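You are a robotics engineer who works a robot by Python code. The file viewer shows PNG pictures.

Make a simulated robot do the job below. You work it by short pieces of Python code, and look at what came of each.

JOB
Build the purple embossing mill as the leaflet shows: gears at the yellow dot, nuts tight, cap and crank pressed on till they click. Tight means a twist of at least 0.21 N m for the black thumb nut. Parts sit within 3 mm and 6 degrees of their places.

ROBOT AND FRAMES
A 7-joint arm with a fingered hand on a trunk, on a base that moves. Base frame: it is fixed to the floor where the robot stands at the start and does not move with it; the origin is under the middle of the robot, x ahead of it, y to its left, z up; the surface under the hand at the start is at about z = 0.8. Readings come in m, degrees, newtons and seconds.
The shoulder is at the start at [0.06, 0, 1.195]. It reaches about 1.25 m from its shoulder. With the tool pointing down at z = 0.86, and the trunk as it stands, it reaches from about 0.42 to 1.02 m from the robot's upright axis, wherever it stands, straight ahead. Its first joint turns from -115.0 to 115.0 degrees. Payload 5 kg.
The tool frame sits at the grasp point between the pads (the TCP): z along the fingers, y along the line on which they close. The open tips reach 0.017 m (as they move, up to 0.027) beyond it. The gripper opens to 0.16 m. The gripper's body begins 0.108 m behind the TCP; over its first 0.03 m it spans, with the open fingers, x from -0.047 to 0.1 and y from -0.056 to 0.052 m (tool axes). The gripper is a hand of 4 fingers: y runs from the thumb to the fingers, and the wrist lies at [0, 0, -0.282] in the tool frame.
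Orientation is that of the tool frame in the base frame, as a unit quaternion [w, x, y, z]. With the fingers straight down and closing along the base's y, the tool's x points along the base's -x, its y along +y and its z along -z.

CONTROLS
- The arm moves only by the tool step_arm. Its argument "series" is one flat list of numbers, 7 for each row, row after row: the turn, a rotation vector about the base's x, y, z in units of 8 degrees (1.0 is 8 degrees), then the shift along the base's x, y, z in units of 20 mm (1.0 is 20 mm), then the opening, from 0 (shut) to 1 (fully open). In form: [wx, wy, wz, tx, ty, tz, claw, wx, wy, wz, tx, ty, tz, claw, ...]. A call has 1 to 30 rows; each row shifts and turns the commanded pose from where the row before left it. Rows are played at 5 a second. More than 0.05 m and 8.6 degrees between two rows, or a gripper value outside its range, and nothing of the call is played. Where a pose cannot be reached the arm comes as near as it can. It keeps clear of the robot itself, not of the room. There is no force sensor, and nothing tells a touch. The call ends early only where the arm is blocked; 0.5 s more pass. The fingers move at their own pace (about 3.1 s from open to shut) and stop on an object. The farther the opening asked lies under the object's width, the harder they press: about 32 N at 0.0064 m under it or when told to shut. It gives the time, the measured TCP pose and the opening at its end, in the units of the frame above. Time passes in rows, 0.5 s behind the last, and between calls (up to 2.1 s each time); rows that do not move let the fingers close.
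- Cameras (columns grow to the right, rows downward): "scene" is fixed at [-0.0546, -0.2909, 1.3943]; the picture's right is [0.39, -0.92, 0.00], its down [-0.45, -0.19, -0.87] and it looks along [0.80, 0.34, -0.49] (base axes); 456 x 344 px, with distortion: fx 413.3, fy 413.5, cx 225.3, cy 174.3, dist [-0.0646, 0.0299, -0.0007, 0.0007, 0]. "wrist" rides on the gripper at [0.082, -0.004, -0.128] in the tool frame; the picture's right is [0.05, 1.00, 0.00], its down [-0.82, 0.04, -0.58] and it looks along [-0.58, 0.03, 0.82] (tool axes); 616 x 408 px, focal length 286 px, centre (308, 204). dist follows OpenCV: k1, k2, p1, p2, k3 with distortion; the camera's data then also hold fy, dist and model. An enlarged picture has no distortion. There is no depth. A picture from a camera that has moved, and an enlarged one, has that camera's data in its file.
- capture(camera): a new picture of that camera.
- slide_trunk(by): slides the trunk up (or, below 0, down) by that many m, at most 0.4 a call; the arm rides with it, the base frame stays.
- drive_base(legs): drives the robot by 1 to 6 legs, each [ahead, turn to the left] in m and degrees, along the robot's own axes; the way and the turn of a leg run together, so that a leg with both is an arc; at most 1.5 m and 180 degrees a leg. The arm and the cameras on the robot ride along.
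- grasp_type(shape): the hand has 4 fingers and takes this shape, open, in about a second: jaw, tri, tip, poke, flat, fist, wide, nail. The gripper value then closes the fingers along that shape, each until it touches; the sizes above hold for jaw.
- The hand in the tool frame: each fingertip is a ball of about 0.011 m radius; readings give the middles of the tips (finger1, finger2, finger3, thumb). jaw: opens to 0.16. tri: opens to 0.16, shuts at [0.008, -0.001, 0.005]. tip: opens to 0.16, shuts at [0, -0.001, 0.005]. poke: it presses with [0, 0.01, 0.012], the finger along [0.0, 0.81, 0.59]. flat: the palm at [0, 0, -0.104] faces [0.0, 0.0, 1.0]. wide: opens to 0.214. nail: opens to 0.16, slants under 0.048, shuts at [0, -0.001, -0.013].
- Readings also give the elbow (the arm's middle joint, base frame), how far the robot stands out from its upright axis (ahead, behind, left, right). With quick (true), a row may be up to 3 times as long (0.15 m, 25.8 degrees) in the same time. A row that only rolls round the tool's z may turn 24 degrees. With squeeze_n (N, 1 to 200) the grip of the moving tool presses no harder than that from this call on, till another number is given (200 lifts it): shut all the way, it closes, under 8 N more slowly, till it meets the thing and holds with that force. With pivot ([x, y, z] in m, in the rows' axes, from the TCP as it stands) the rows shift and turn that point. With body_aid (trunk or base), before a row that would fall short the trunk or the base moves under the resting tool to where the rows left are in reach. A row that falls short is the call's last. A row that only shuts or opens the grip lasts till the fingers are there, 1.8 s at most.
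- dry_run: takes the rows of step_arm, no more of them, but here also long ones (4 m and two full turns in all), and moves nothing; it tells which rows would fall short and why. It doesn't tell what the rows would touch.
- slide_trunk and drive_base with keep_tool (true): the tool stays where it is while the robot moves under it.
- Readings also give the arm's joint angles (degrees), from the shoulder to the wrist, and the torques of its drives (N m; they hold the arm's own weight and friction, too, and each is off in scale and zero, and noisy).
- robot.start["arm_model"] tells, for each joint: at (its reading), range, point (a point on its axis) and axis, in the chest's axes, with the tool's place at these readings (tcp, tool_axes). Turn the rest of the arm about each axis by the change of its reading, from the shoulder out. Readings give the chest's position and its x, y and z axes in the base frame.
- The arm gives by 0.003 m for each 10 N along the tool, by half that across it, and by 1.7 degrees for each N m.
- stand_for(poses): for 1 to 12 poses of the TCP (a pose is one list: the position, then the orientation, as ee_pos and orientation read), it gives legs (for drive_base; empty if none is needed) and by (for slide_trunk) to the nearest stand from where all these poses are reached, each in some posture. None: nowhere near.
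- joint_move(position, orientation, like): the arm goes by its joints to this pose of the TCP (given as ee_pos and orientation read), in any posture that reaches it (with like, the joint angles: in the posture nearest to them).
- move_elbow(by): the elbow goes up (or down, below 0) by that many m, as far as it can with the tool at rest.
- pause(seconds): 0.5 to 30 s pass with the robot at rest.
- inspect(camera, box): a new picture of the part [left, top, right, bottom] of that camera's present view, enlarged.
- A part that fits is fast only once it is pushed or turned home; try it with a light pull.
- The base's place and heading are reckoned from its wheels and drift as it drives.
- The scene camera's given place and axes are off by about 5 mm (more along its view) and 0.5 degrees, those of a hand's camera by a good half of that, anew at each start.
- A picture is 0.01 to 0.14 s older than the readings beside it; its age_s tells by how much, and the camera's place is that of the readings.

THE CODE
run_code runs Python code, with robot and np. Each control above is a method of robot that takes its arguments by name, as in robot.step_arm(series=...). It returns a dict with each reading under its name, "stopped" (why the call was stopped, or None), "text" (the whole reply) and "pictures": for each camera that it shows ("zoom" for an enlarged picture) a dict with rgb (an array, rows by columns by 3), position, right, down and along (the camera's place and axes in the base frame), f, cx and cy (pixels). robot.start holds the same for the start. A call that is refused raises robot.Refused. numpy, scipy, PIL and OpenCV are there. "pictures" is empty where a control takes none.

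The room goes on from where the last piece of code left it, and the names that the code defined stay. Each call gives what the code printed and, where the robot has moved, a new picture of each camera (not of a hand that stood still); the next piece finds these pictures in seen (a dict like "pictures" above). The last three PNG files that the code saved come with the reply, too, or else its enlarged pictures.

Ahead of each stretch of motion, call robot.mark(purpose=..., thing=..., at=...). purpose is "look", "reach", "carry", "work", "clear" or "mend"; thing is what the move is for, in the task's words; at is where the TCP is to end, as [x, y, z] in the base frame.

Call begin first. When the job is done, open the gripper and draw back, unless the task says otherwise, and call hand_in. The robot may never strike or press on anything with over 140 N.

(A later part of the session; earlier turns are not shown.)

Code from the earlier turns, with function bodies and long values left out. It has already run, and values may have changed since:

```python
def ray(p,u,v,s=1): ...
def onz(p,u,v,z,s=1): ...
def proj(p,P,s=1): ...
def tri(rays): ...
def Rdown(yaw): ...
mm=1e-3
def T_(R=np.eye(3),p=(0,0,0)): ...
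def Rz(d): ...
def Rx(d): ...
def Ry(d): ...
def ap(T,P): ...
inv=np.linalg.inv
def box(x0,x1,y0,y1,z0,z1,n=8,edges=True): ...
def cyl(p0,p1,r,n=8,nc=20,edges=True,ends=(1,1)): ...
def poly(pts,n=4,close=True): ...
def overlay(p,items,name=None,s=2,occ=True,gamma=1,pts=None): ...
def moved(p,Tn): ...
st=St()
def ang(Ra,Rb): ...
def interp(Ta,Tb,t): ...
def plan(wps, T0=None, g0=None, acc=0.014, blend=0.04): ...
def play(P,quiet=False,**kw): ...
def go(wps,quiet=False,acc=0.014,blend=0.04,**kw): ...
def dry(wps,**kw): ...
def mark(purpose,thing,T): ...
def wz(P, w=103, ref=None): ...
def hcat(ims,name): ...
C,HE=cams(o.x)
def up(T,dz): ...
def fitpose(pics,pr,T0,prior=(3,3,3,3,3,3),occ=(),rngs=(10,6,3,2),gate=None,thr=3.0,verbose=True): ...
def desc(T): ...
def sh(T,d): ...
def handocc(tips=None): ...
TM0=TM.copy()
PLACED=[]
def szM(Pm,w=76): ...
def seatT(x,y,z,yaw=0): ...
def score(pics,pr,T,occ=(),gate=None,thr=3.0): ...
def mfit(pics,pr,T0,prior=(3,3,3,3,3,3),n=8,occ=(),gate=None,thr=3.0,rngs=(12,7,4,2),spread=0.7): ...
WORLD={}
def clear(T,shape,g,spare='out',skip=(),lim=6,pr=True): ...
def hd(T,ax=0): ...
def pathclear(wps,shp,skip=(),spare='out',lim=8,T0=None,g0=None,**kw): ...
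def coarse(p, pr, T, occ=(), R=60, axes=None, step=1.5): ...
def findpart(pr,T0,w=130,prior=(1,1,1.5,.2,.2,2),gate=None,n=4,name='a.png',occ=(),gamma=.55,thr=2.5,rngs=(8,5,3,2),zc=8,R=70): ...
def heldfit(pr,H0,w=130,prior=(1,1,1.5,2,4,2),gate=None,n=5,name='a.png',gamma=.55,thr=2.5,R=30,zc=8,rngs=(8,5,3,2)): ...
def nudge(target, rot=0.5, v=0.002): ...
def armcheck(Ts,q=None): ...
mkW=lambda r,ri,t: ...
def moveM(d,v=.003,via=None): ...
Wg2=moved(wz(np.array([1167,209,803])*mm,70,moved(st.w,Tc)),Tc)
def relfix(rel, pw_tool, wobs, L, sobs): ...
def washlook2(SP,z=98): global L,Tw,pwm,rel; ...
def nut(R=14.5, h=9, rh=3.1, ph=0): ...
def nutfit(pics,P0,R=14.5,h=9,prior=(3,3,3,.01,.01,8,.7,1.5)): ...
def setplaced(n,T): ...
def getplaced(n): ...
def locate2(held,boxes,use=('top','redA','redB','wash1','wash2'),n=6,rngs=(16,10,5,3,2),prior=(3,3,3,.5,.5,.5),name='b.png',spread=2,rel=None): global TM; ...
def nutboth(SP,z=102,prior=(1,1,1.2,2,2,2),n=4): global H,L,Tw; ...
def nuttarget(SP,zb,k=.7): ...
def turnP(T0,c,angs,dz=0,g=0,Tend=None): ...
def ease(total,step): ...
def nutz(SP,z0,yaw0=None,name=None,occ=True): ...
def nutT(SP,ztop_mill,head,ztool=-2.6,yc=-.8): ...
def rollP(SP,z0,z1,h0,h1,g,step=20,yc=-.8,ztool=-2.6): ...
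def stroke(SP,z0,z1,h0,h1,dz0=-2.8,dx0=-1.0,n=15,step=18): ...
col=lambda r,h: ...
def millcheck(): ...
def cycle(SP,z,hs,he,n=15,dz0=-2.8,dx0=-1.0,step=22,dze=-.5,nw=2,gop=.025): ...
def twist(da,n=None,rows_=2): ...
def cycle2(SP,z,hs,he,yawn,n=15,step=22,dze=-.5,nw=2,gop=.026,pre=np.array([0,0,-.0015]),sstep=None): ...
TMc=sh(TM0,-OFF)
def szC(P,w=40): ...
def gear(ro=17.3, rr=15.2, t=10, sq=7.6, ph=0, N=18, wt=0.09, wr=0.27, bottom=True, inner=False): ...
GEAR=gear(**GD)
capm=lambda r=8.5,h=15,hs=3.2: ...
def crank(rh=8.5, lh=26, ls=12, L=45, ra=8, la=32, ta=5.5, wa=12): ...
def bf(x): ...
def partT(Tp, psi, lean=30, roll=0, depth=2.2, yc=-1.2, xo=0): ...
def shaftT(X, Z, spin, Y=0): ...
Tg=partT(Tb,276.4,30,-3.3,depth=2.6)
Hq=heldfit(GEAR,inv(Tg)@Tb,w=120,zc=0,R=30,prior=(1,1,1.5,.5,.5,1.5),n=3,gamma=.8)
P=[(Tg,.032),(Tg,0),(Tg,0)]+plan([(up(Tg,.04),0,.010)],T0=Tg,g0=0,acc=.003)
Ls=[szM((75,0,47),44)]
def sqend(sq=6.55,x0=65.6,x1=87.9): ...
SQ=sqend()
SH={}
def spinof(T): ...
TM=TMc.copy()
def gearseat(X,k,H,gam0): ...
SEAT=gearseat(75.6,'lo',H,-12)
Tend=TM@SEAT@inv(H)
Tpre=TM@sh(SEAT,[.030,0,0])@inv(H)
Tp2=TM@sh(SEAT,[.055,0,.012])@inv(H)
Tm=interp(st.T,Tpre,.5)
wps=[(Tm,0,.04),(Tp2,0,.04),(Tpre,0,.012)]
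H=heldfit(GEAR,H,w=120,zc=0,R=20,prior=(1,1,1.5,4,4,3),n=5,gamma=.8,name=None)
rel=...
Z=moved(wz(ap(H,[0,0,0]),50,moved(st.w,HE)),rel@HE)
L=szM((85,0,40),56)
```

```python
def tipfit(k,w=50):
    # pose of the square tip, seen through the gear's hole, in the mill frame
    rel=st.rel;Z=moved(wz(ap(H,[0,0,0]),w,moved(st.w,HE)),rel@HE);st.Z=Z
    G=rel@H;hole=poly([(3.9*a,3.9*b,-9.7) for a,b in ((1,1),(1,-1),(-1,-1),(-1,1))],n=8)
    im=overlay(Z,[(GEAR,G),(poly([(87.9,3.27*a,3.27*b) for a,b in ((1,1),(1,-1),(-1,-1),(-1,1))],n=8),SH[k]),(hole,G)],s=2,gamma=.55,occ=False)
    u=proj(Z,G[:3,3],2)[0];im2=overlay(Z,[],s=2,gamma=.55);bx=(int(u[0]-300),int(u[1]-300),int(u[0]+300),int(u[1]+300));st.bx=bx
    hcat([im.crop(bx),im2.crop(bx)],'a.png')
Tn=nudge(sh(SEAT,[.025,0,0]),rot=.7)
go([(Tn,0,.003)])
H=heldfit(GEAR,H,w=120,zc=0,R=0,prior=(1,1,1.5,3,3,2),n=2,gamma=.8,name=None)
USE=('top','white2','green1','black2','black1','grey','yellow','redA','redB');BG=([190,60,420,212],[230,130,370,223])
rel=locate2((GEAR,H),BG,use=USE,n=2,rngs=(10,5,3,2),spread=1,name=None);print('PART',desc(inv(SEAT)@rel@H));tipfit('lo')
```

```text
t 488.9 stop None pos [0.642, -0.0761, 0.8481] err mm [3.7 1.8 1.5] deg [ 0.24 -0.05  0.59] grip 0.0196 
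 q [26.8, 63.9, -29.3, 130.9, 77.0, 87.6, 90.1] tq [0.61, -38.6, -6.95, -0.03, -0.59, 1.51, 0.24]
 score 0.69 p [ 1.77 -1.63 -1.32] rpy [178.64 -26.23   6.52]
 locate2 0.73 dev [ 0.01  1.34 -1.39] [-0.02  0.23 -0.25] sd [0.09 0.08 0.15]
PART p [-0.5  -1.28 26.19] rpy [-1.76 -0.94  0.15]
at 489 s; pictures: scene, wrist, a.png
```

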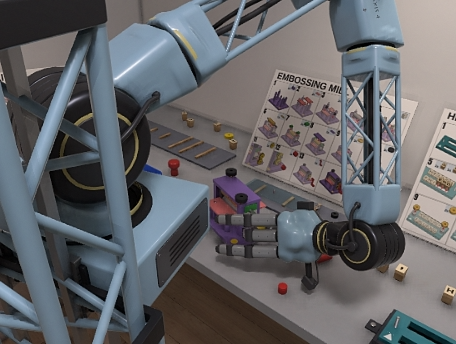

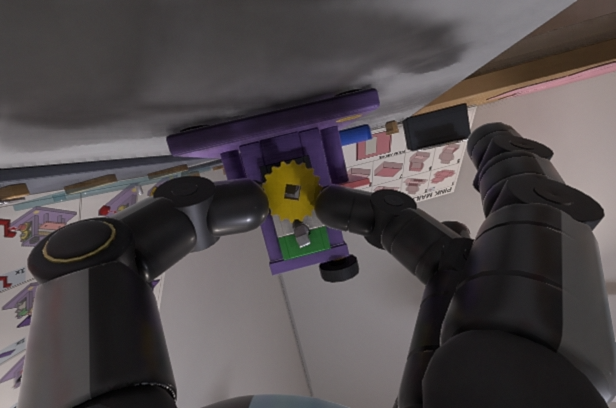

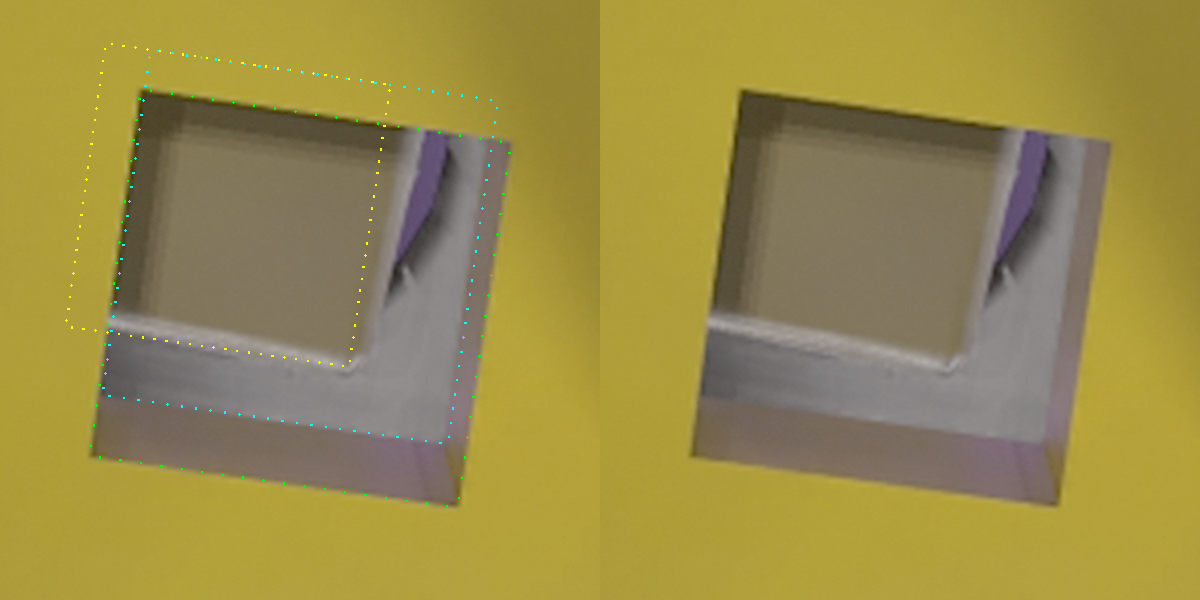

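```python
SH['lo'][:3,3]+=np.array(st.Z['right'])*.0005*np.array([0,1,1]);print(desc(SH['lo']))
SEAT=gearseat(75.6,'lo',H,-12)
def nudge2(target,rot=.3,k=.85,zc=-9.7):
    # bring the part's mouth (zc along its axis) toward the target's
    cur=st.rel@H;Tp=interp(cur,target,rot);p=np.array([0,0,zc*mm]);e=ap(target,p)-ap(cur,p);e[1:]*=k
    Tp[:3,3]+=ap(cur,p)+e-ap(Tp,p);print(' mouth error',(e/np.array([1,k,k])*1000).round(2));return TM@Tp@inv(H)
go([(nudge2(sh(SEAT,[.0237,0,0])),0,.002)])
H=heldfit(GEAR,H,w=120,zc=0,R=0,prior=(1,1,1.5,3,3,2),n=2,gamma=.8,name=None)
rel=locate2((GEAR,H),BG,use=USE,n=2,rngs=(10,5,3,2),spread=1,name=None);print('PART',desc(inv(SEAT)@rel@H));tipfit('lo')
```

```text
p [ 0.18  0.75 31.57] rpy [-21.81   0.01  -0.  ]
 mouth error [-2.5   0.85 -0.79]
t 489.7 stop None pos [0.6439, -0.075, 0.8453] err mm [ 3.5  1.4 -0.6] deg [ 0.29 -0.14  0.49] grip 0.0196 
 q [27.1, 64.0, -28.8, 131.1, 77.8, 87.6, 89.8] tq [1.05, -38.21, -5.76, 1.02, -0.73, 1.56, 0.23]
 score 0.69 p [ 1.75 -1.63 -1.3 ] rpy [178.31 -26.14   6.53]
 locate2 0.71 dev [ 0.01 -0.55  0.75] [-0.18  0.1   0.03] sd [0.07 0.07 0.14]
PART p [ 0.11  0.6  22.97] rpy [-1.7  -0.88 -0.01]
at 490 s; pictures: scene, wrist, a.png
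```

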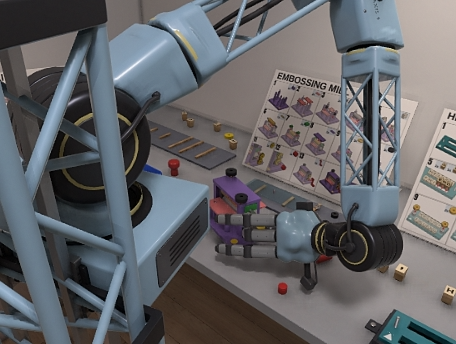

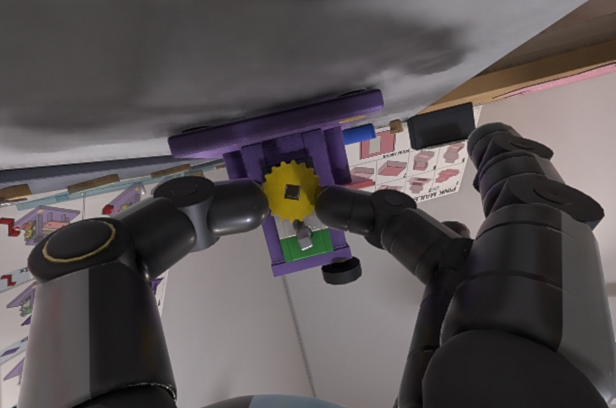

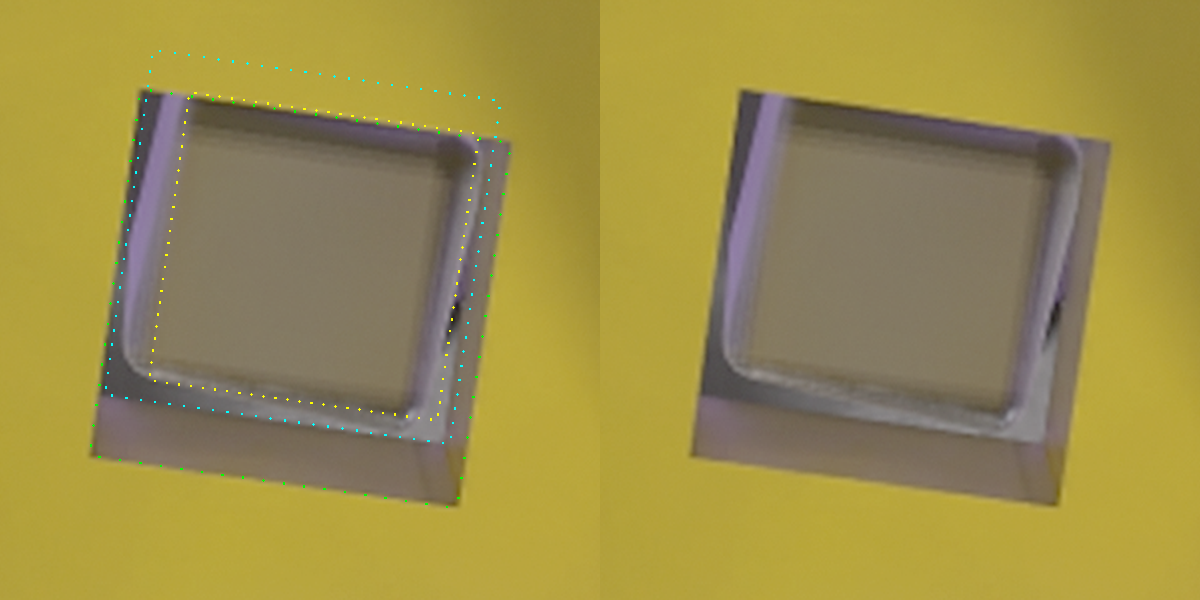

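```python
SH['lo']=SH['lo']@T_(Rx(-3));SH['lo'][:3,3]+=(np.array(st.Z['right'])*-.0003+np.array(st.Z['down'])*.0000)*np.array([0,1,1])
SEAT=gearseat(75.6,'lo',H,-12);cur=st.rel@H
# turn about the gear's own axis, then shift a little toward the picture's bottom
Tp=cur@T_(Rz(-3));Tp[:3,3]+=np.array(st.Z['down'])*.00025*np.array([0,1,1]);Tn=TM@Tp@inv(H)
ax=TM0[:3,0]
go([(Tn,0,.002),(sh(Tn,-ax*.007),0,.002)],blend=.0003)
H=heldfit(GEAR,H,w=120,zc=0,R=0,prior=(1,1,1.5,3,3,2),n=3,gamma=.8,name=None)
rel=locate2((GEAR,H),BG,use=USE,n=2,rngs=(10,5,3,2),spread=1,name=None);print('PART',desc(inv(SEAT)@rel@H));tipfit('lo')
```

```text
t 492.6 stop None pos [0.6472, -0.07, 0.8468] err mm [2.5 0.9 0.6] deg [ 0.34 -0.18  0.47] grip 0.0185 
 q [26.4, 64.1, -28.5, 130.5, 77.2, 87.8, 93.5] tq [1.29, -38.46, -6.94, 0.56, -0.55, 1.42, 0.24]
 score 0.41 p [ 1.7  -1.43 -0.76] rpy [-176.03  -24.44    3.53]
 locate2 0.76 dev [ 0.49 -0.   -0.87] [-0.03  0.23  0.16] sd [0.06 0.06 0.13]
PART p [ 0.18 -0.03 16.48] rpy [ 2.7  -2.87  2.58]
at 493 s; pictures: scene, wrist, a.png
```

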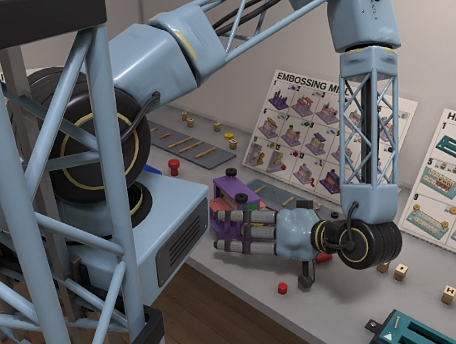

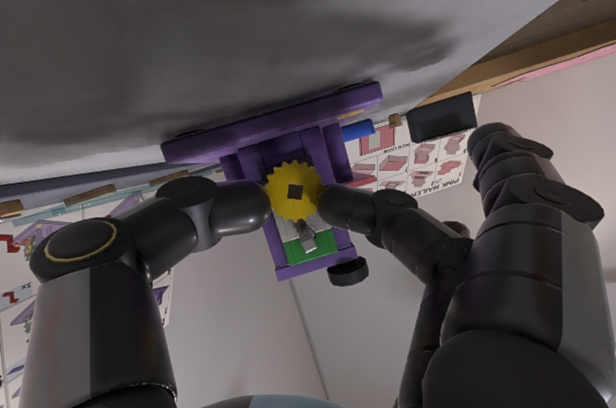

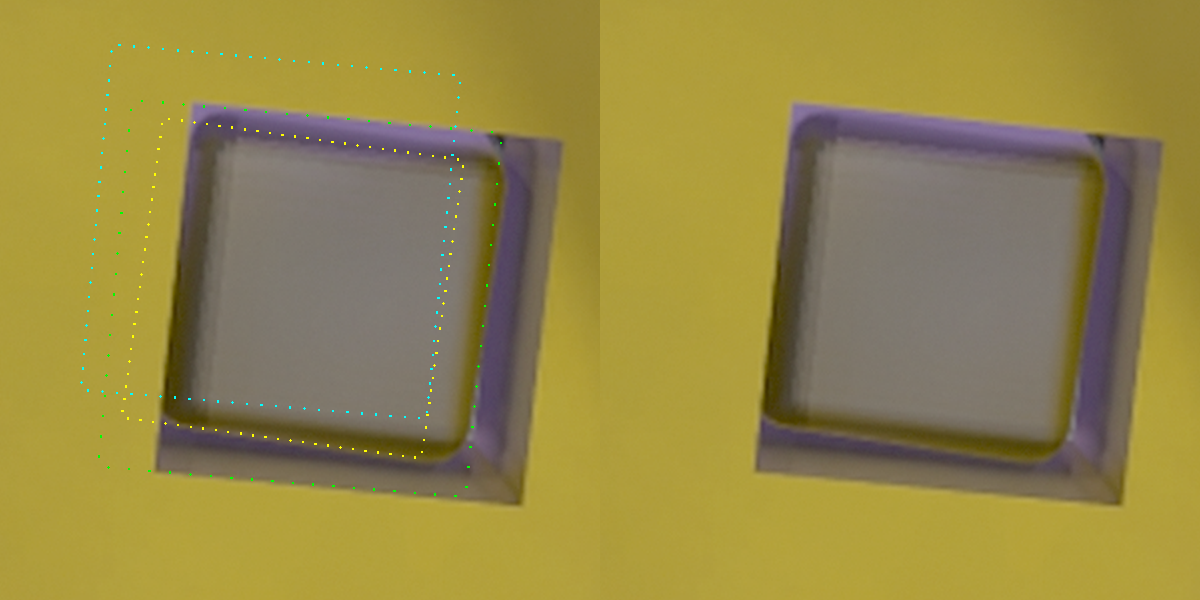

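```python
Hfree=T_(H[:3,:3],[.00175,-.00163,-.0013])
H=heldfit(GEAR,H,w=120,zc=0,R=25,prior=(1,1,1.5,3,3,2),n=5,gamma=.8,name=None);cur=rel@H;print('PART',desc(inv(SEAT)@cur),desc(cur))
lat=st.T[:3,:3]@(H[:3,3]-Hfree[:3,3]);lat-=ax*(lat@ax);print(lat*1000)
dx=cur[0,3]-.0756;Tn=sh(st.T,lat*.7-ax*(dx+.0012))
go([(sh(Tn,ax*dx*.5),0,.004),(Tn,0,.003)],blend=.002);print(st.r['fingertips'])
H=heldfit(GEAR,H,w=120,zc=0,R=25,prior=(1,1,1.5,3,3,2),n=4,gamma=.8,name=None)
rel=locate2((GEAR,H),BG,use=USE,n=2,rngs=(10,5,3,2),spread=1);print('PART',desc(inv(SEAT)@rel@H),desc(rel@H))
L=szM((75,0,40),56);overlay(L,[(GEAR,rel@H)],'a.png',s=1.6,gamma=.6)
```

```text
score 0.64 p [ 1.64 -0.2  -0.76] rpy [-177.55  -25.75    4.42]
PART p [ 0.25 -1.25 16.51] rpy [ 1.59 -1.57  1.75] p [92.11 -0.2  31.8 ] rpy [-84.72  66.9  -86.  ]
[-1.1225  0.8633  0.327 ]
t 494.1 stop None pos [0.6572, -0.0549, 0.8477] err mm [2.5 1.4 1.3] deg [ 0.34 -0.18  0.47] grip 0.0178 
 q [25.3, 63.6, -27.3, 131.2, 78.8, 87.0, 93.9] tq [-0.78, -39.71, -4.32, 2.32, -0.54, 1.69, 0.27]
[[0.0298, 0.0936, 0.0046], [-0.0002, 0.0199, -0.01], [-0.0302, 0.0955, 0.004], [-0.0007, -0.025, -0.0124]]
 score 0.56 p [ 2.69 -0.98 -2.27] rpy [-178.83  -27.29    5.73]
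 locate2 0.71 dev [ 0.69  0.2  -1.09] [ 0.11 -0.09  0.  ] sd [0.05 0.03 0.1 ]
PART p [ 0.88 -1.81  1.91] rpy [1.   0.06 0.6 ] p [77.51 -0.97 31.47] rpy [-89.13  65.8  -90.14]
at 494 s; pictures: scene, wrist, b.png, a.png
```

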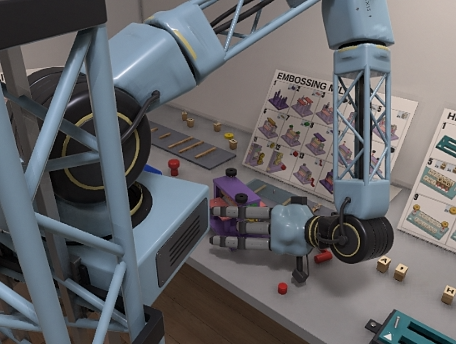

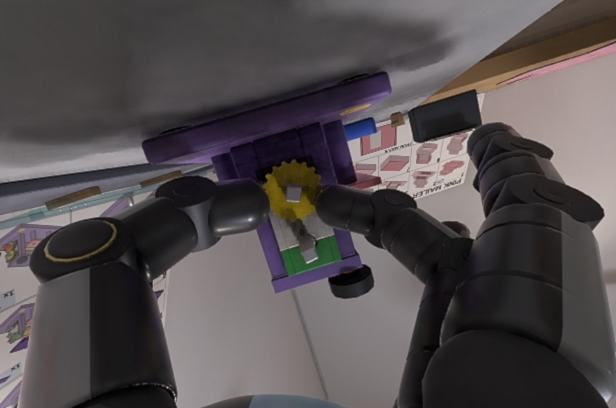

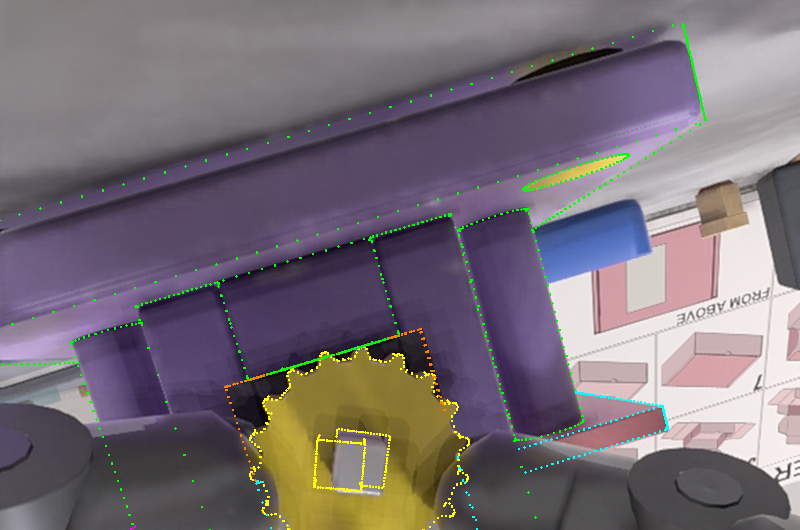

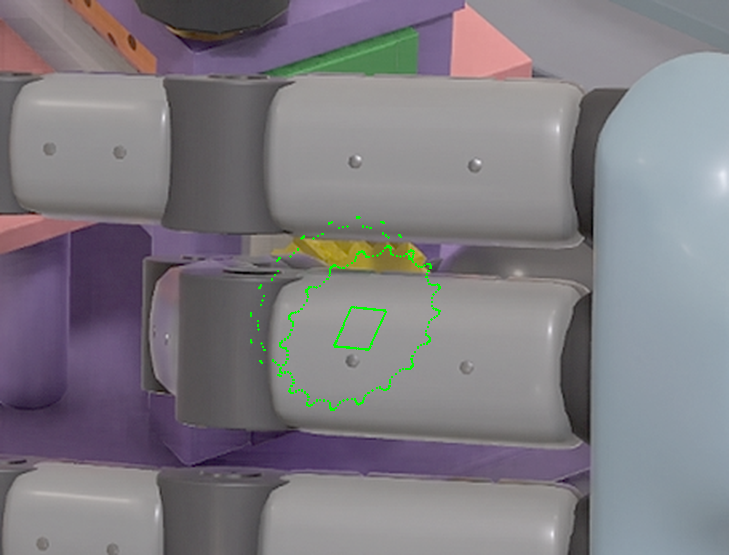

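```python
Tn=sh(st.T,-ax*.0028+TM0[:3,1]*.0007)
go([(Tn,0,.002)]);print(st.r['fingertips'])
H=heldfit(GEAR,H,w=120,zc=0,R=25,prior=(1,1,1.5,3,3,2),n=4,gamma=.8,name=None)
rel=locate2((GEAR,H),BG,use=USE,n=2,rngs=(10,5,3,2),spread=1,name=None);print('PART',desc(rel@H))
L=szM((75,0,40),40);overlay(L,[(GEAR,rel@H)],'a.png',s=1.8,gamma=.6)
```

```text
t 494.9 stop None pos [0.6577, -0.0545, 0.8475] err mm [ 0.7 -0.   1.1] deg [ 0.26 -0.13  0.6 ] grip 0.0184 
 q [24.8, 64.0, -27.6, 131.1, 79.2, 87.4, 93.7] tq [-1.27, -39.54, -3.41, 1.36, -0.38, 2.37, 0.27]
[[0.0298, 0.0936, 0.0046], [-0.0006, 0.0205, -0.0116], [-0.0302, 0.0955, 0.004], [-0.0007, -0.025, -0.0124]]
 score 0.51 p [ 1.46 -1.21 -0.42] rpy [-179.44  -26.85    6.7 ]
 locate2 0.71 dev [ 1.25  0.56 -1.57] [-0.09  0.11  0.02] sd [0.05 0.03 0.1 ]
PART p [74.46 -0.7  31.44] rpy [-88.14  64.87 -88.82]
at 495 s; pictures: scene, wrist, a.png
```

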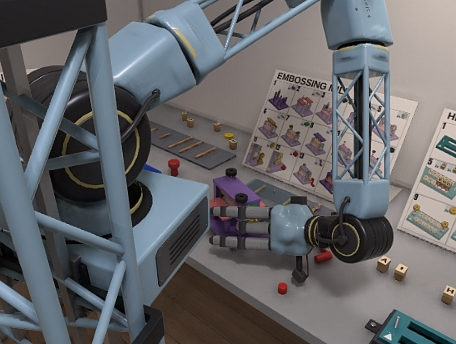

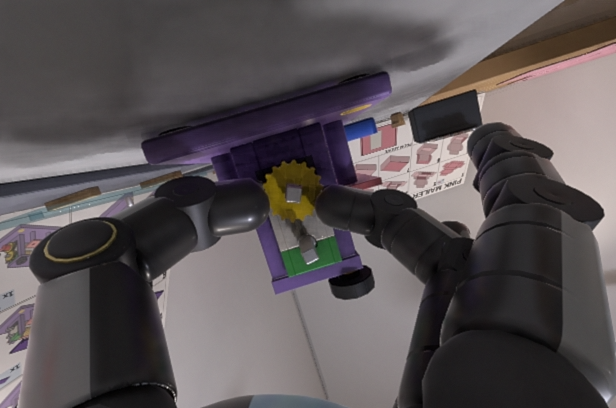

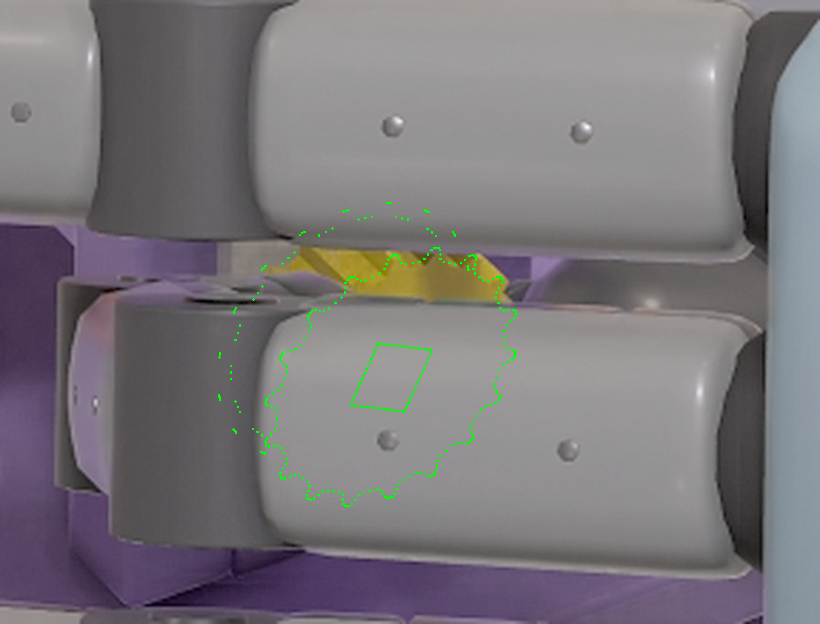

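```python
mark('clear','yellow gear',sh(st.T,ax*.04))
play([(sh(st.T,ax*.002),0),(sh(st.T,ax*.002),.032)])
PLACED.append(('gearL',GEAR,shaftT(75.3,31.4,spinof(SH['lo']),-.3)))
Sg2=szC([1.167,.209,.805],22);c2=onz(Wg2,246,242,.807);print(c2)
best=None
for yaw in range(0,180,5):
    T=fitpose([Wg2],GEAR,T_(Rz(yaw),c2),(1,1,1,.1,.1,2),(),(6,3,2),None,2.5,False);s=score([Wg2],GEAR,T,(),None,2.5)
    if best is None or s>best[0]: best=(s,T)
Tg2=best[1];print(best[0],desc(Tg2))
Ts=mfit([Sg2],GEAR,coarse(Sg2,GEAR,Tg2,R=40,axes=[(1,0,0),(0,1,0)]),(1,1,.01,.01,.01,1),n=3,rngs=(6,3,2))
hcat([overlay(Wg2,[(GEAR,Tg2)],s=1,gamma=.8),overlay(Sg2,[(GEAR,Ts)],s=1.2,gamma=.8)],'a.png')
for k in range(18):
    psi=16.4+20*k;T=partT(Tg2,psi,30,-3.3,depth=2.8);gam=(spinof(SH['hi'])+3+psi+45)%90-45
    c=clear(T,'nail',32,'out',skip=('gear2',),lim=15,pr=False)
    print(psi,round(hd(T,1)),'gam',round(gam),[x for x in c if x[1]!='table'],(ap(T,[0,0,-.282])*1000).round())
```

```text
t 496.5 stop None pos [0.6578, -0.0548, 0.8462] err mm [ 2.   1.3 -0.2] deg [ 0.34 -0.18  0.47] grip 0.033 
 q [24.8, 64.0, -27.5, 131.1, 79.3, 87.3, 93.8] tq [1.26, -40.15, -6.5, 0.68, -0.54, 1.58, 0.29]
[1.1602 0.2083 0.807 ]
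0.4101058165716524 p [1160.96  205.49  805.54] rpy [ 0.1  -0.14 68.56]
 score 0.79 p [1165.68  211.01  805.54] rpy [ 0.11 -0.14 69.3 ]
16.4 83 gam 25 [(-88.0, 'wall', 'wrist'), (-3.4, 'stL', 'finger')] [1301.  177. 1048.]
36.4 103 gam 45 [(-88.4, 'wall', 'wrist'), (8.7, 'stL', 'finger')] [1302.  227. 1048.]
56.4 123 gam -25 [(-68.9, 'wall', 'wrist'), (7.2, 'mat', 'spare')] [1286.  274. 1048.]
76.4 143 gam -5 [(-23.1, 'wall', 'wrist'), (-8.5, 'mat', 'spare'), (-6.9, 'stick1', 'spare')] [1255.  312. 1048.]
96.4 163 gam 15 [(-13.4, 'stick2', 'spare'), (-8.6, 'mat', 'spare'), (-3.6, 'wall', 'thumb')] [1213.  338. 1048.]
116.4 -177 gam 35 [(-8.7, 'mat', 'spare'), (5.2, 'stickA', 'spare'), (11.7, 'wall', 'thumb'), (12.2, 'stick2', 'spare')] [1164.  347. 1048.]
136.4 -157 gam -35 [(-8.8, 'mat', 'spare'), (-3.3, 'stickA', 'spare'), (-3.1, 'stL', 'thumb'), (11.1, 'stE2', 'spare')] [1115.  340. 1049.]
156.4 -137 gam -15 [(-11.0, 'stL', 'thumb'), (-5.3, 'mat', 'spare'), (6.7, 'stE2', 'finger')] [1072.  316. 1048.]
176.4 -117 gam 5 [(-4.5, 'stL', 'thumb'), (-2.8, 'stE2', 'spare')] [1039.  278. 1048.]
196.4 -97 gam 25 [(9.7, 'stE2', 'spare'), (14.2, 'stL', 'thumb')] [1021.  232. 1048.]
216.4 -77 gam 45 [(-8.9, 'wall', 'spare')] [1020.  183. 1048.]
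236.4 -57 gam -25 [(-36.3, 'wall', 'spare')] [1036.  136. 1048.]
256.4 -37 gam -5 [(-50.7, 'wall', 'spare')] [1067.   97. 1048.]
276.4 -17 gam 15 [(-53.5, 'wall', 'spare'), (-16.5, 'leaflet', 'wrist')] [1110.   72. 1048.]
296.4 3 gam 35 [(-56.0, 'wall', 'spare'), (-27.1, 'leaflet', 'wrist'), (2.2, 'stE2', 'thumb')] [1158.   62. 1048.]
316.4 23 gam -35 [(-57.7, 'wall', 'wrist'), (-0.2, 'stE2', 'thumb')] [1207.   70. 1048.]
336.4 43 gam -15 [(-94.6, 'wall', 'wrist'), (11.8, 'stL', 'finger')] [1251.   94. 1048.]
356.4 63 gam 5 [(-89.2, 'wall', 'wrist'), (0.2, 'stL', 'finger')] [1283.  131. 1048.]
at 496 s; pictures: scene, wrist, a.png
```

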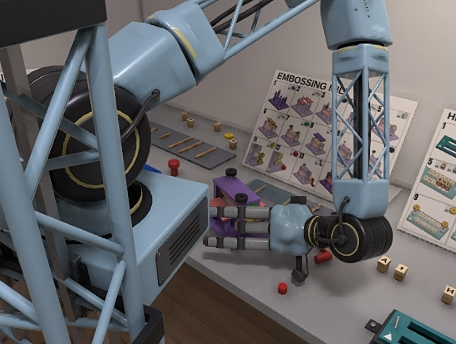

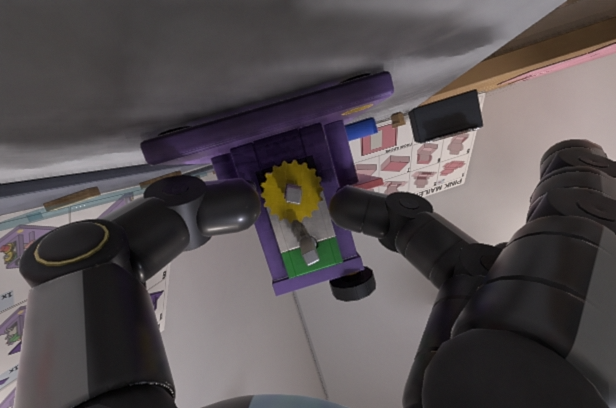

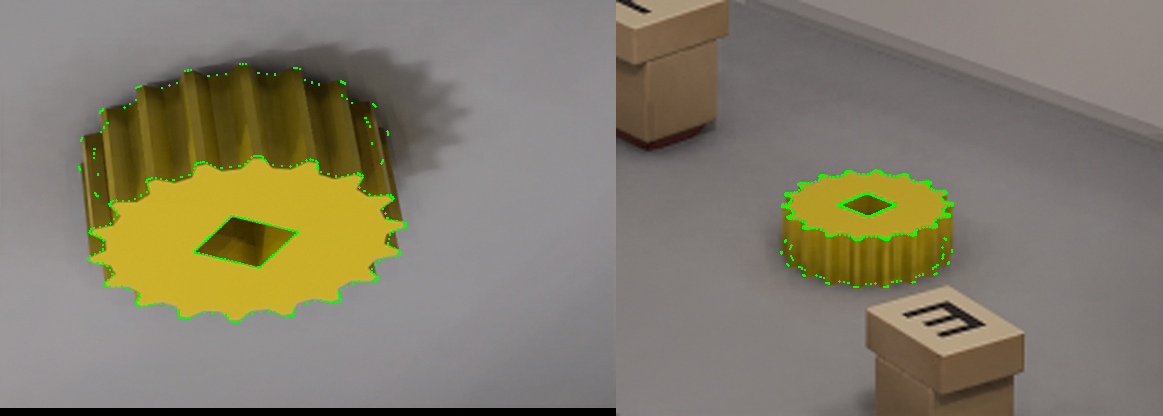

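```python
rel=locate2(None,BG,use=USE,n=2,rngs=(10,5,3,2),spread=1,name=None)
SQ=sqend(6.95,65.8,87.9)
Z=moved(wz(ap(inv(rel),np.array([80,0,63])*mm),60,moved(st.w,HE)),rel@HE)
Z2=moved(wz(ap(inv(rel),np.array([80,0,31])*mm),110,moved(st.w,HE)),rel@HE)
Th_=mfit([Z],SQ,seatT(0,0,63.1)@T_(Rx(4)),(.3,.7,.5,4,.01,.01),n=6,thr=2,rngs=(12,8,4,2))
Tgl=mfit([Z2],GEAR,getplaced('gearL'),(1,1,1.5,2,2,3),n=5,thr=2.5,rngs=(10,6,3,2),occ=[(handocc(),rel)])
hcat([overlay(Z,[(SQ,Th_)],s=1,gamma=.6),overlay(Z2,[(GEAR,Tgl)],s=1,gamma=.6)],'a.png')
P,e=tri([ray(Wg2,246,242),ray(Sg2,868-616,205,1.2)]);print(P*1000,e)
Sx=szC([1.15,.21,.81],70)
def wprim(w): 
    k,T,h=w;h=h*1000
    return ([box(-h[0],h[0],-h[1],h[1],0,2*h[2])] if k=='b' else [cyl((0,0,0),(0,0,2*h[1]),h[0])]),T
overlay(Sx,[wprim(WORLD[k]) for k in ('stL','stE2','stF')],'b.png',s=2,gamma=.8,occ=False)
for k in ('stL','stE2'): print(k,WORLD[k][0],desc(WORLD[k][1]),WORLD[k][2])
```

```text
locate2 0.68 dev [-1.26 -0.49  2.82] [0.15 0.04 0.02] sd [0.05 0.03 0.11]
 score 0.26 p [ 0.24  0.3  62.81] rpy [2.07 0.   0.01]
 score 0.34 p [74.32 -0.01 31.1 ] rpy [90.29 18.32 91.18]
[1160.2775  208.9826  807.7726] [0.43, 0.43]
stL b p [1197.8  267.7  797. ] rpy [  0.   0. -18.] [0.011 0.011 0.014]
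stE2 b p [1086.71  160.7   797.  ] rpy [  0.   0. -18.] [0.011 0.011 0.014]
at 496 s; pictures: a.png, b.png
```

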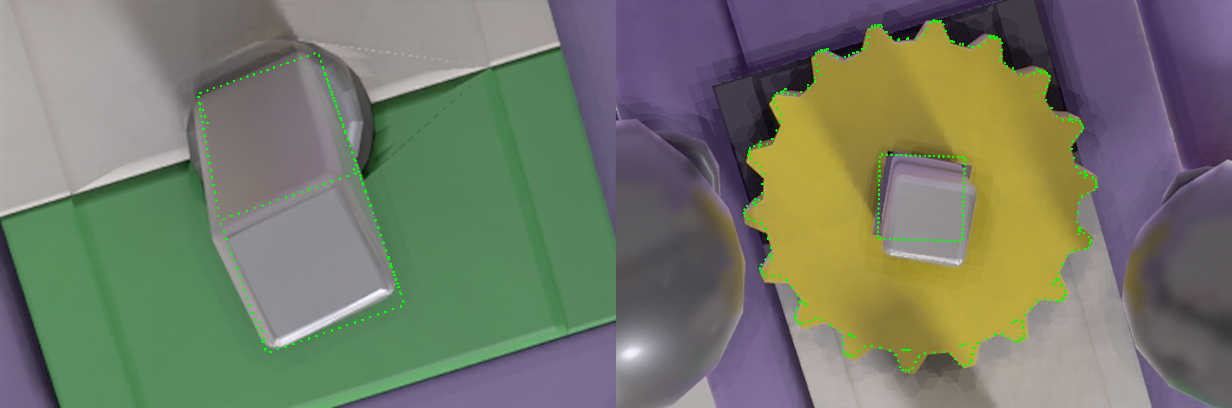

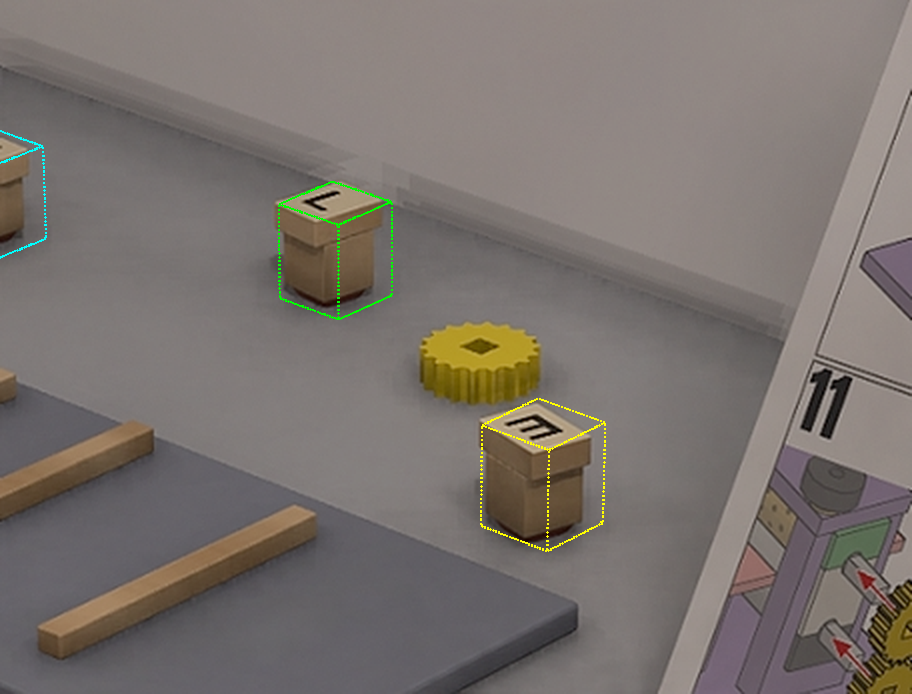

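```python
SH['hi']=seatT(0,0.3,63.0)@T_(Rx(7.7));Tg2=T_(Rz(69),[1.1603,.2085,.8072])
WORLD['gearL']=('c',TM0@shaftT(65.6,31.3,0),np.array([.0163,.0049]))
Tg=partT(Tg2,196.4,30,-3.3,depth=2.8);Th=up(Tg,.018)
T1=up(sh(st.T,ax*.04),.012)
Ta=T_(Rdown(-190)@Ry(-25),[.655,-.085,.965]);Tb_=T_(Rdown(-135)@Ry(5),[.86,.16,.97]);Tc_=sh(up(Tg,.085),[-.02,.02,0])
w1=[(T1,.032,.02),(Ta,.032,.0485),(Tb_,.032,.0485),(Tc_,.032,.0485),(Th,.032,.02)]
print(len(plan(w1,acc=.018,blend=.03)));pathclear(w1,'nail',blend=.03,acc=.018,lim=20,skip=('gear2',));r=dry(w1);armcheck([p for p,g in plan(w1)])
Hn=inv(Tg)@Tg2
for g_ in (16,19,21,24):
    S=shaftT(75.6,63,g_-196.4+180,.3);T=TMc@S@inv(Hn);print(g_,round(hd(T,1)),round(np.degrees(np.arcsin(-T[2,1]))),clear(T,'nail',20,'both',lim=12,pr=False))
```

```text
26
path clearance [(2.4, ('gearL', 'thumb')), (7.9, ('leaflet', 'spare')), (8.7, ('cap', 'camera')), (8.8, ('greyinshaft', 'thumb')), (11.5, ('col11', 'thumb')), (12.5, ('yelinshaft', 'finger')), (12.7, ('table', 'camera')), (14.3, ('col1-1', 'finger')), (15.9, ('base', 'thumb')), (18.3, ('table', 'spare')), (18.8, ('stL', 'thumb'))]
27 rows: every row is in reach
fingertips at the last pose, as now bent (base frame): [[1.169, 0.087, 0.858], [1.154, 0.183, 0.836], [1.116, 0.09, 0.829], [1.159, 0.239, 0.835]]
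forearm axis to leaflets mm 207 ik err 0.2 q [-32.  62. -27.  86.  39.  10.  83.]
16 145 14 [(4.2, 'yelinshaft', 'thumb'), (10.4, 'topin', 'thumb'), (10.8, 'col11', 'thumb')]
19 145 17 [(4.2, 'yelinshaft', 'thumb'), (10.2, 'topin', 'thumb'), (10.3, 'table', 'spare'), (10.8, 'col11', 'thumb')]
21 145 19 [(4.3, 'yelinshaft', 'thumb'), (6.7, 'table', 'spare'), (10.1, 'topin', 'thumb'), (10.8, 'col11', 'thumb')]
24 146 22 [(1.0, 'table', 'spare'), (4.3, 'yelinshaft', 'thumb'), (8.9, 'base', 'spare'), (10.0, 'topin', 'thumb'), (10.8, 'col11', 'thumb')]
at 496 s; pictures: scene, wrist
```

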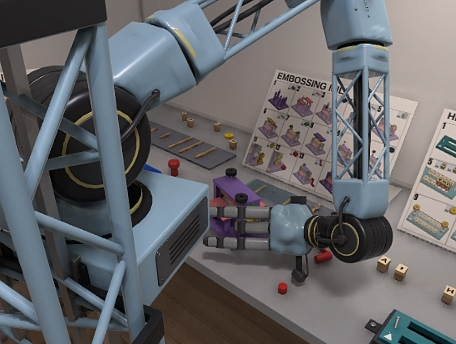

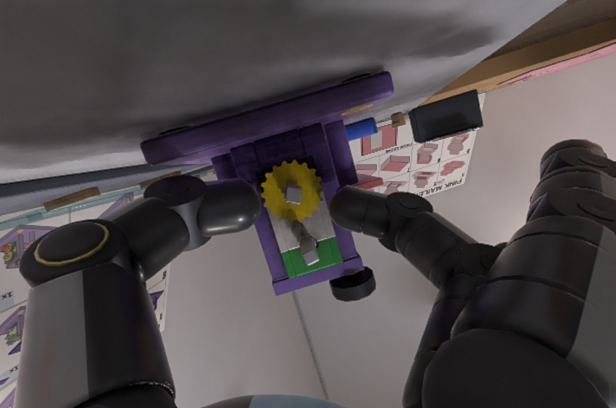

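```python
Tb_=T_(Rdown(-135)@Ry(5),[.86,.19,.97]);Tc_=sh(up(Tg,.08),[-.02,.035,0])
w1=[(T1,.032,.02),(Ta,.032,.0485),(Tb_,.032,.0485),(Tc_,.032,.0485),(up(Tg,.035),.031,.03),(Th,.031,.015)]
wc=pathclear(w1,'nail',blend=.03,acc=.018,lim=20,skip=('gear2',));print(len(plan(w1,acc=.018,blend=.03)))
assert min(v for k,v in wc.items() if k[0] in ('leaflet','stL','stE2','wall','leafbase','stF'))>12 if any(k[0] in ('leaflet','stL','stE2','wall','leafbase','stF') for k in wc) else True
mark('reach','yellow gear',Tg)
go(w1,blend=.03,acc=.018);print(st.r['fingertips'])
Tb2=findpart(GEAR,Tg2,w=120,zc=0,R=70,prior=(1,1,2,.3,.3,1.5),gamma=.8);print(desc(inv(st.T)@Tb2))
L=szC([1.16,.21,.82],50);overlay(L,[],'b.png',s=1.8,gamma=.7)
```

```text
path clearance [(2.3, ('gearL', 'thumb')), (8.7, ('cap', 'camera')), (8.8, ('greyinshaft', 'thumb')), (11.4, ('col11', 'thumb')), (12.5, ('yelinshaft', 'finger')), (12.6, ('table', 'camera')), (14.2, ('col1-1', 'finger')), (15.9, ('base', 'thumb')), (18.3, ('table', 'spare')), (18.8, ('stL', 'thumb')), (19.9, ('sill1', 'thumb'))]
26
t 502.1 stop None pos [1.1631, 0.2086, 0.8232] err mm [ 3.8  1.1 -0.7] deg [-0.61  0.31 -0.27] grip 0.0316 
 q [-32.1, 62.4, -26.1, 85.1, 30.4, 11.2, 90.7] tq [1.6, -52.67, -9.85, -10.82, 0.1, -1.44, 0.09]
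[[0.0303, 0.1254, -0.0151], [0.0003, 0.0274, -0.0119], [-0.0307, 0.125, -0.0149], [-0.0002, -0.0291, -0.014]]
 score 0.52 p [1161.02  206.05  807.23] rpy [ 0.01 -0.14 69.82]
p [-6.79  0.4  15.41] rpy [-150.14   -4.38  -76.44]
at 502 s; pictures: scene, wrist, a.png, b.png
```

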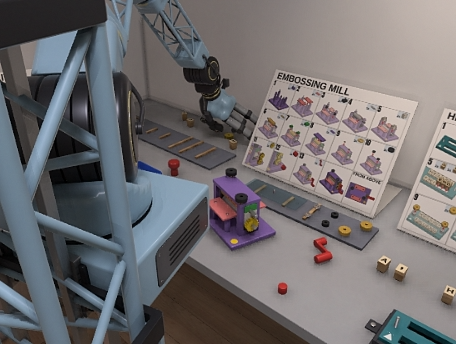

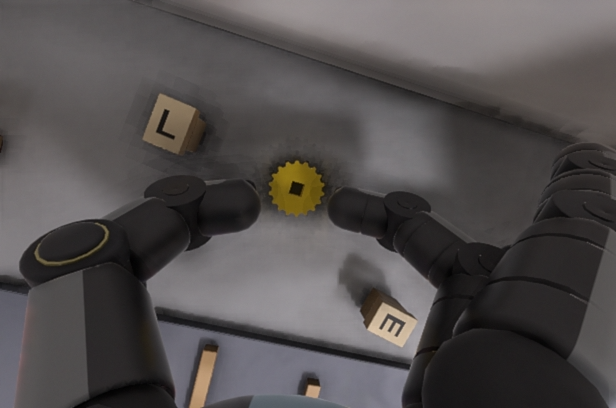

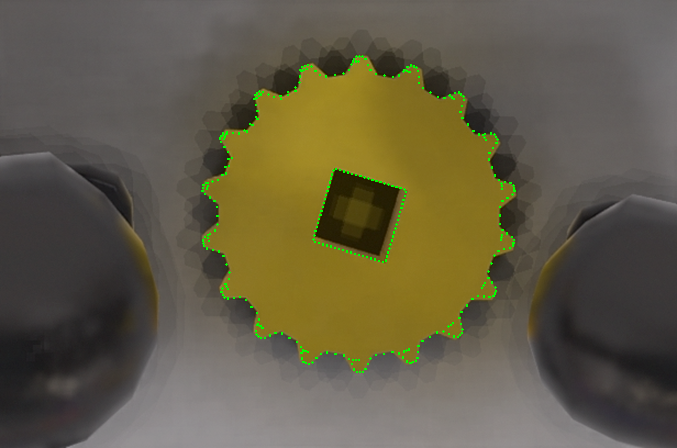

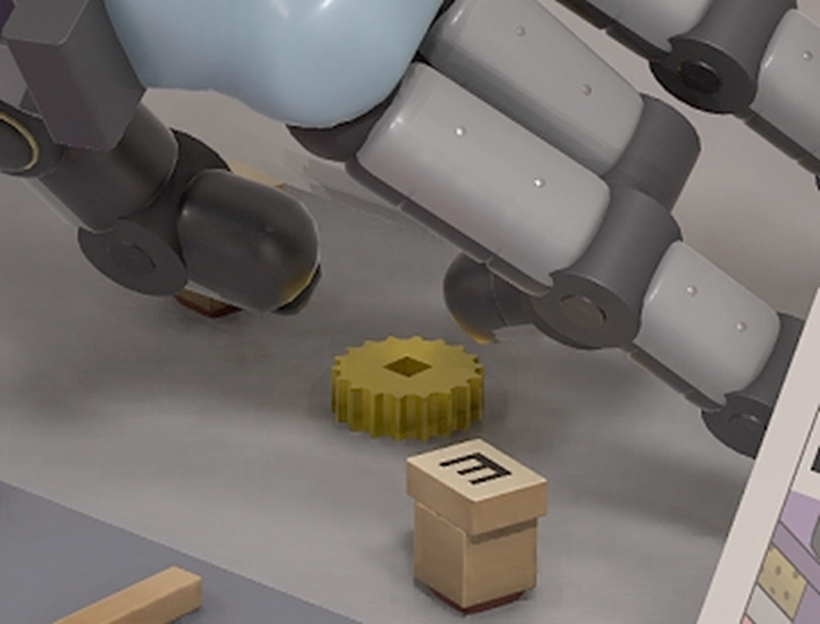

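```python
import inspect as _i
Tb=T_(Rz(hd(Tb2)),Tb2[:3,3]); Tg=partT(Tb,196.4,30,-3.3,depth=2.7)
print(desc(st.T));print(desc(Tg))
mark('reach','yellow gear',Tg)
go([(up(Tg,.007),.031,.006),(Tg,.031,.004)],blend=.002)
Hq=heldfit(GEAR,inv(Tg)@Tb,w=120,zc=0,R=30,prior=(1,1,1.5,.5,.5,1.5),gamma=.8)
print((Hq[:3,3]*1000).round(2),((inv(Tg)@Tb)[:3,3]*1000).round(2))
```

```text
p [1159.33  207.47  823.93] rpy [176.7 -30.   -4.6]
p [1160.07  205.01  806.05] rpy [176.7  -30.    -3.78]
t 503.2 stop None pos [1.164, 0.2052, 0.8061] err mm [3.9 0.2 0. ] deg [-0.7   0.33 -0.29] grip 0.0316 
 q [-30.8, 63.4, -24.5, 84.8, 30.3, 9.7, 89.5] tq [1.36, -53.01, -8.99, -11.24, 0.06, -1.41, 0.09]
 score 0.53 p [ 2.2  -0.66 -0.25] rpy [-150.33   -4.87  -75.72]
[ 2.2  -0.66 -0.25] [ 1.35 -1.07 -0.63]
at 503 s; pictures: scene, wrist, a.png
```

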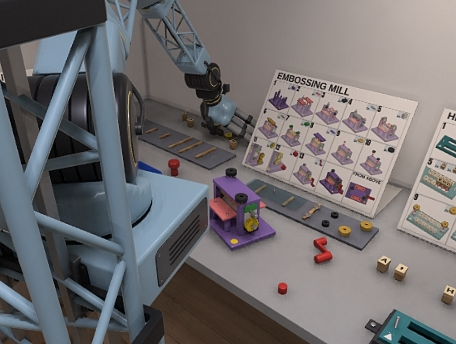

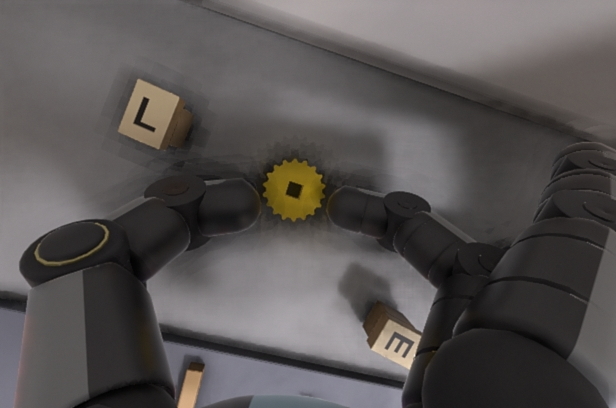

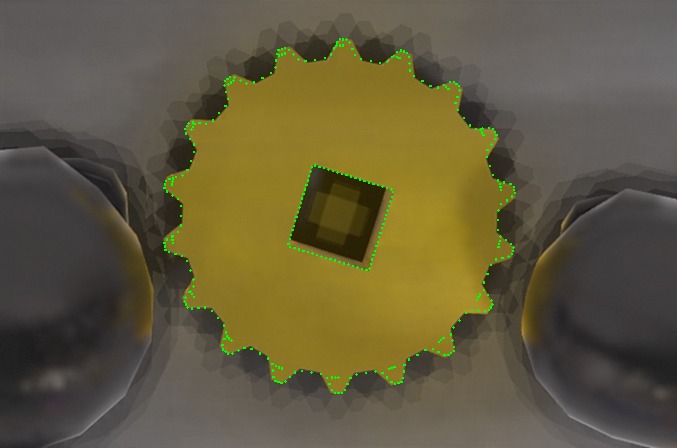

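```python
Tg2=Tg@T_(np.eye(3),np.array([.7,0,.8])*mm)
play([(Tg2,.031),(Tg2,.031),(Tg2,0),(Tg2,0)]+plan([(up(Tg2,.04),0,.010)],T0=Tg2,g0=0,acc=.003),squeeze_n=15)
H0=inv(Tg2)@Tg@Hq
H=heldfit(GEAR,H0,w=120,zc=0,R=30,prior=(1,1.5,1.5,2,3,3),gamma=.8)
print((H[:3,3]*1000).round(2))
```

```text
t 506.4 stop None pos [1.1647, 0.2045, 0.8475] err mm [ 3.6 -0.4  1.8] deg [-0.71  0.22 -0.29] grip 0.0203 
 q [-31.8, 60.3, -26.1, 85.9, 30.0, 12.1, 89.4] tq [0.94, -50.79, -8.84, -12.67, 0.01, -1.47, 0.14]
 score 0.52 p [ 1.93 -1.56 -1.76] rpy [-151.24   -5.58  -73.87]
[ 1.93 -1.56 -1.76]
at 506 s; pictures: scene, wrist, a.png
```

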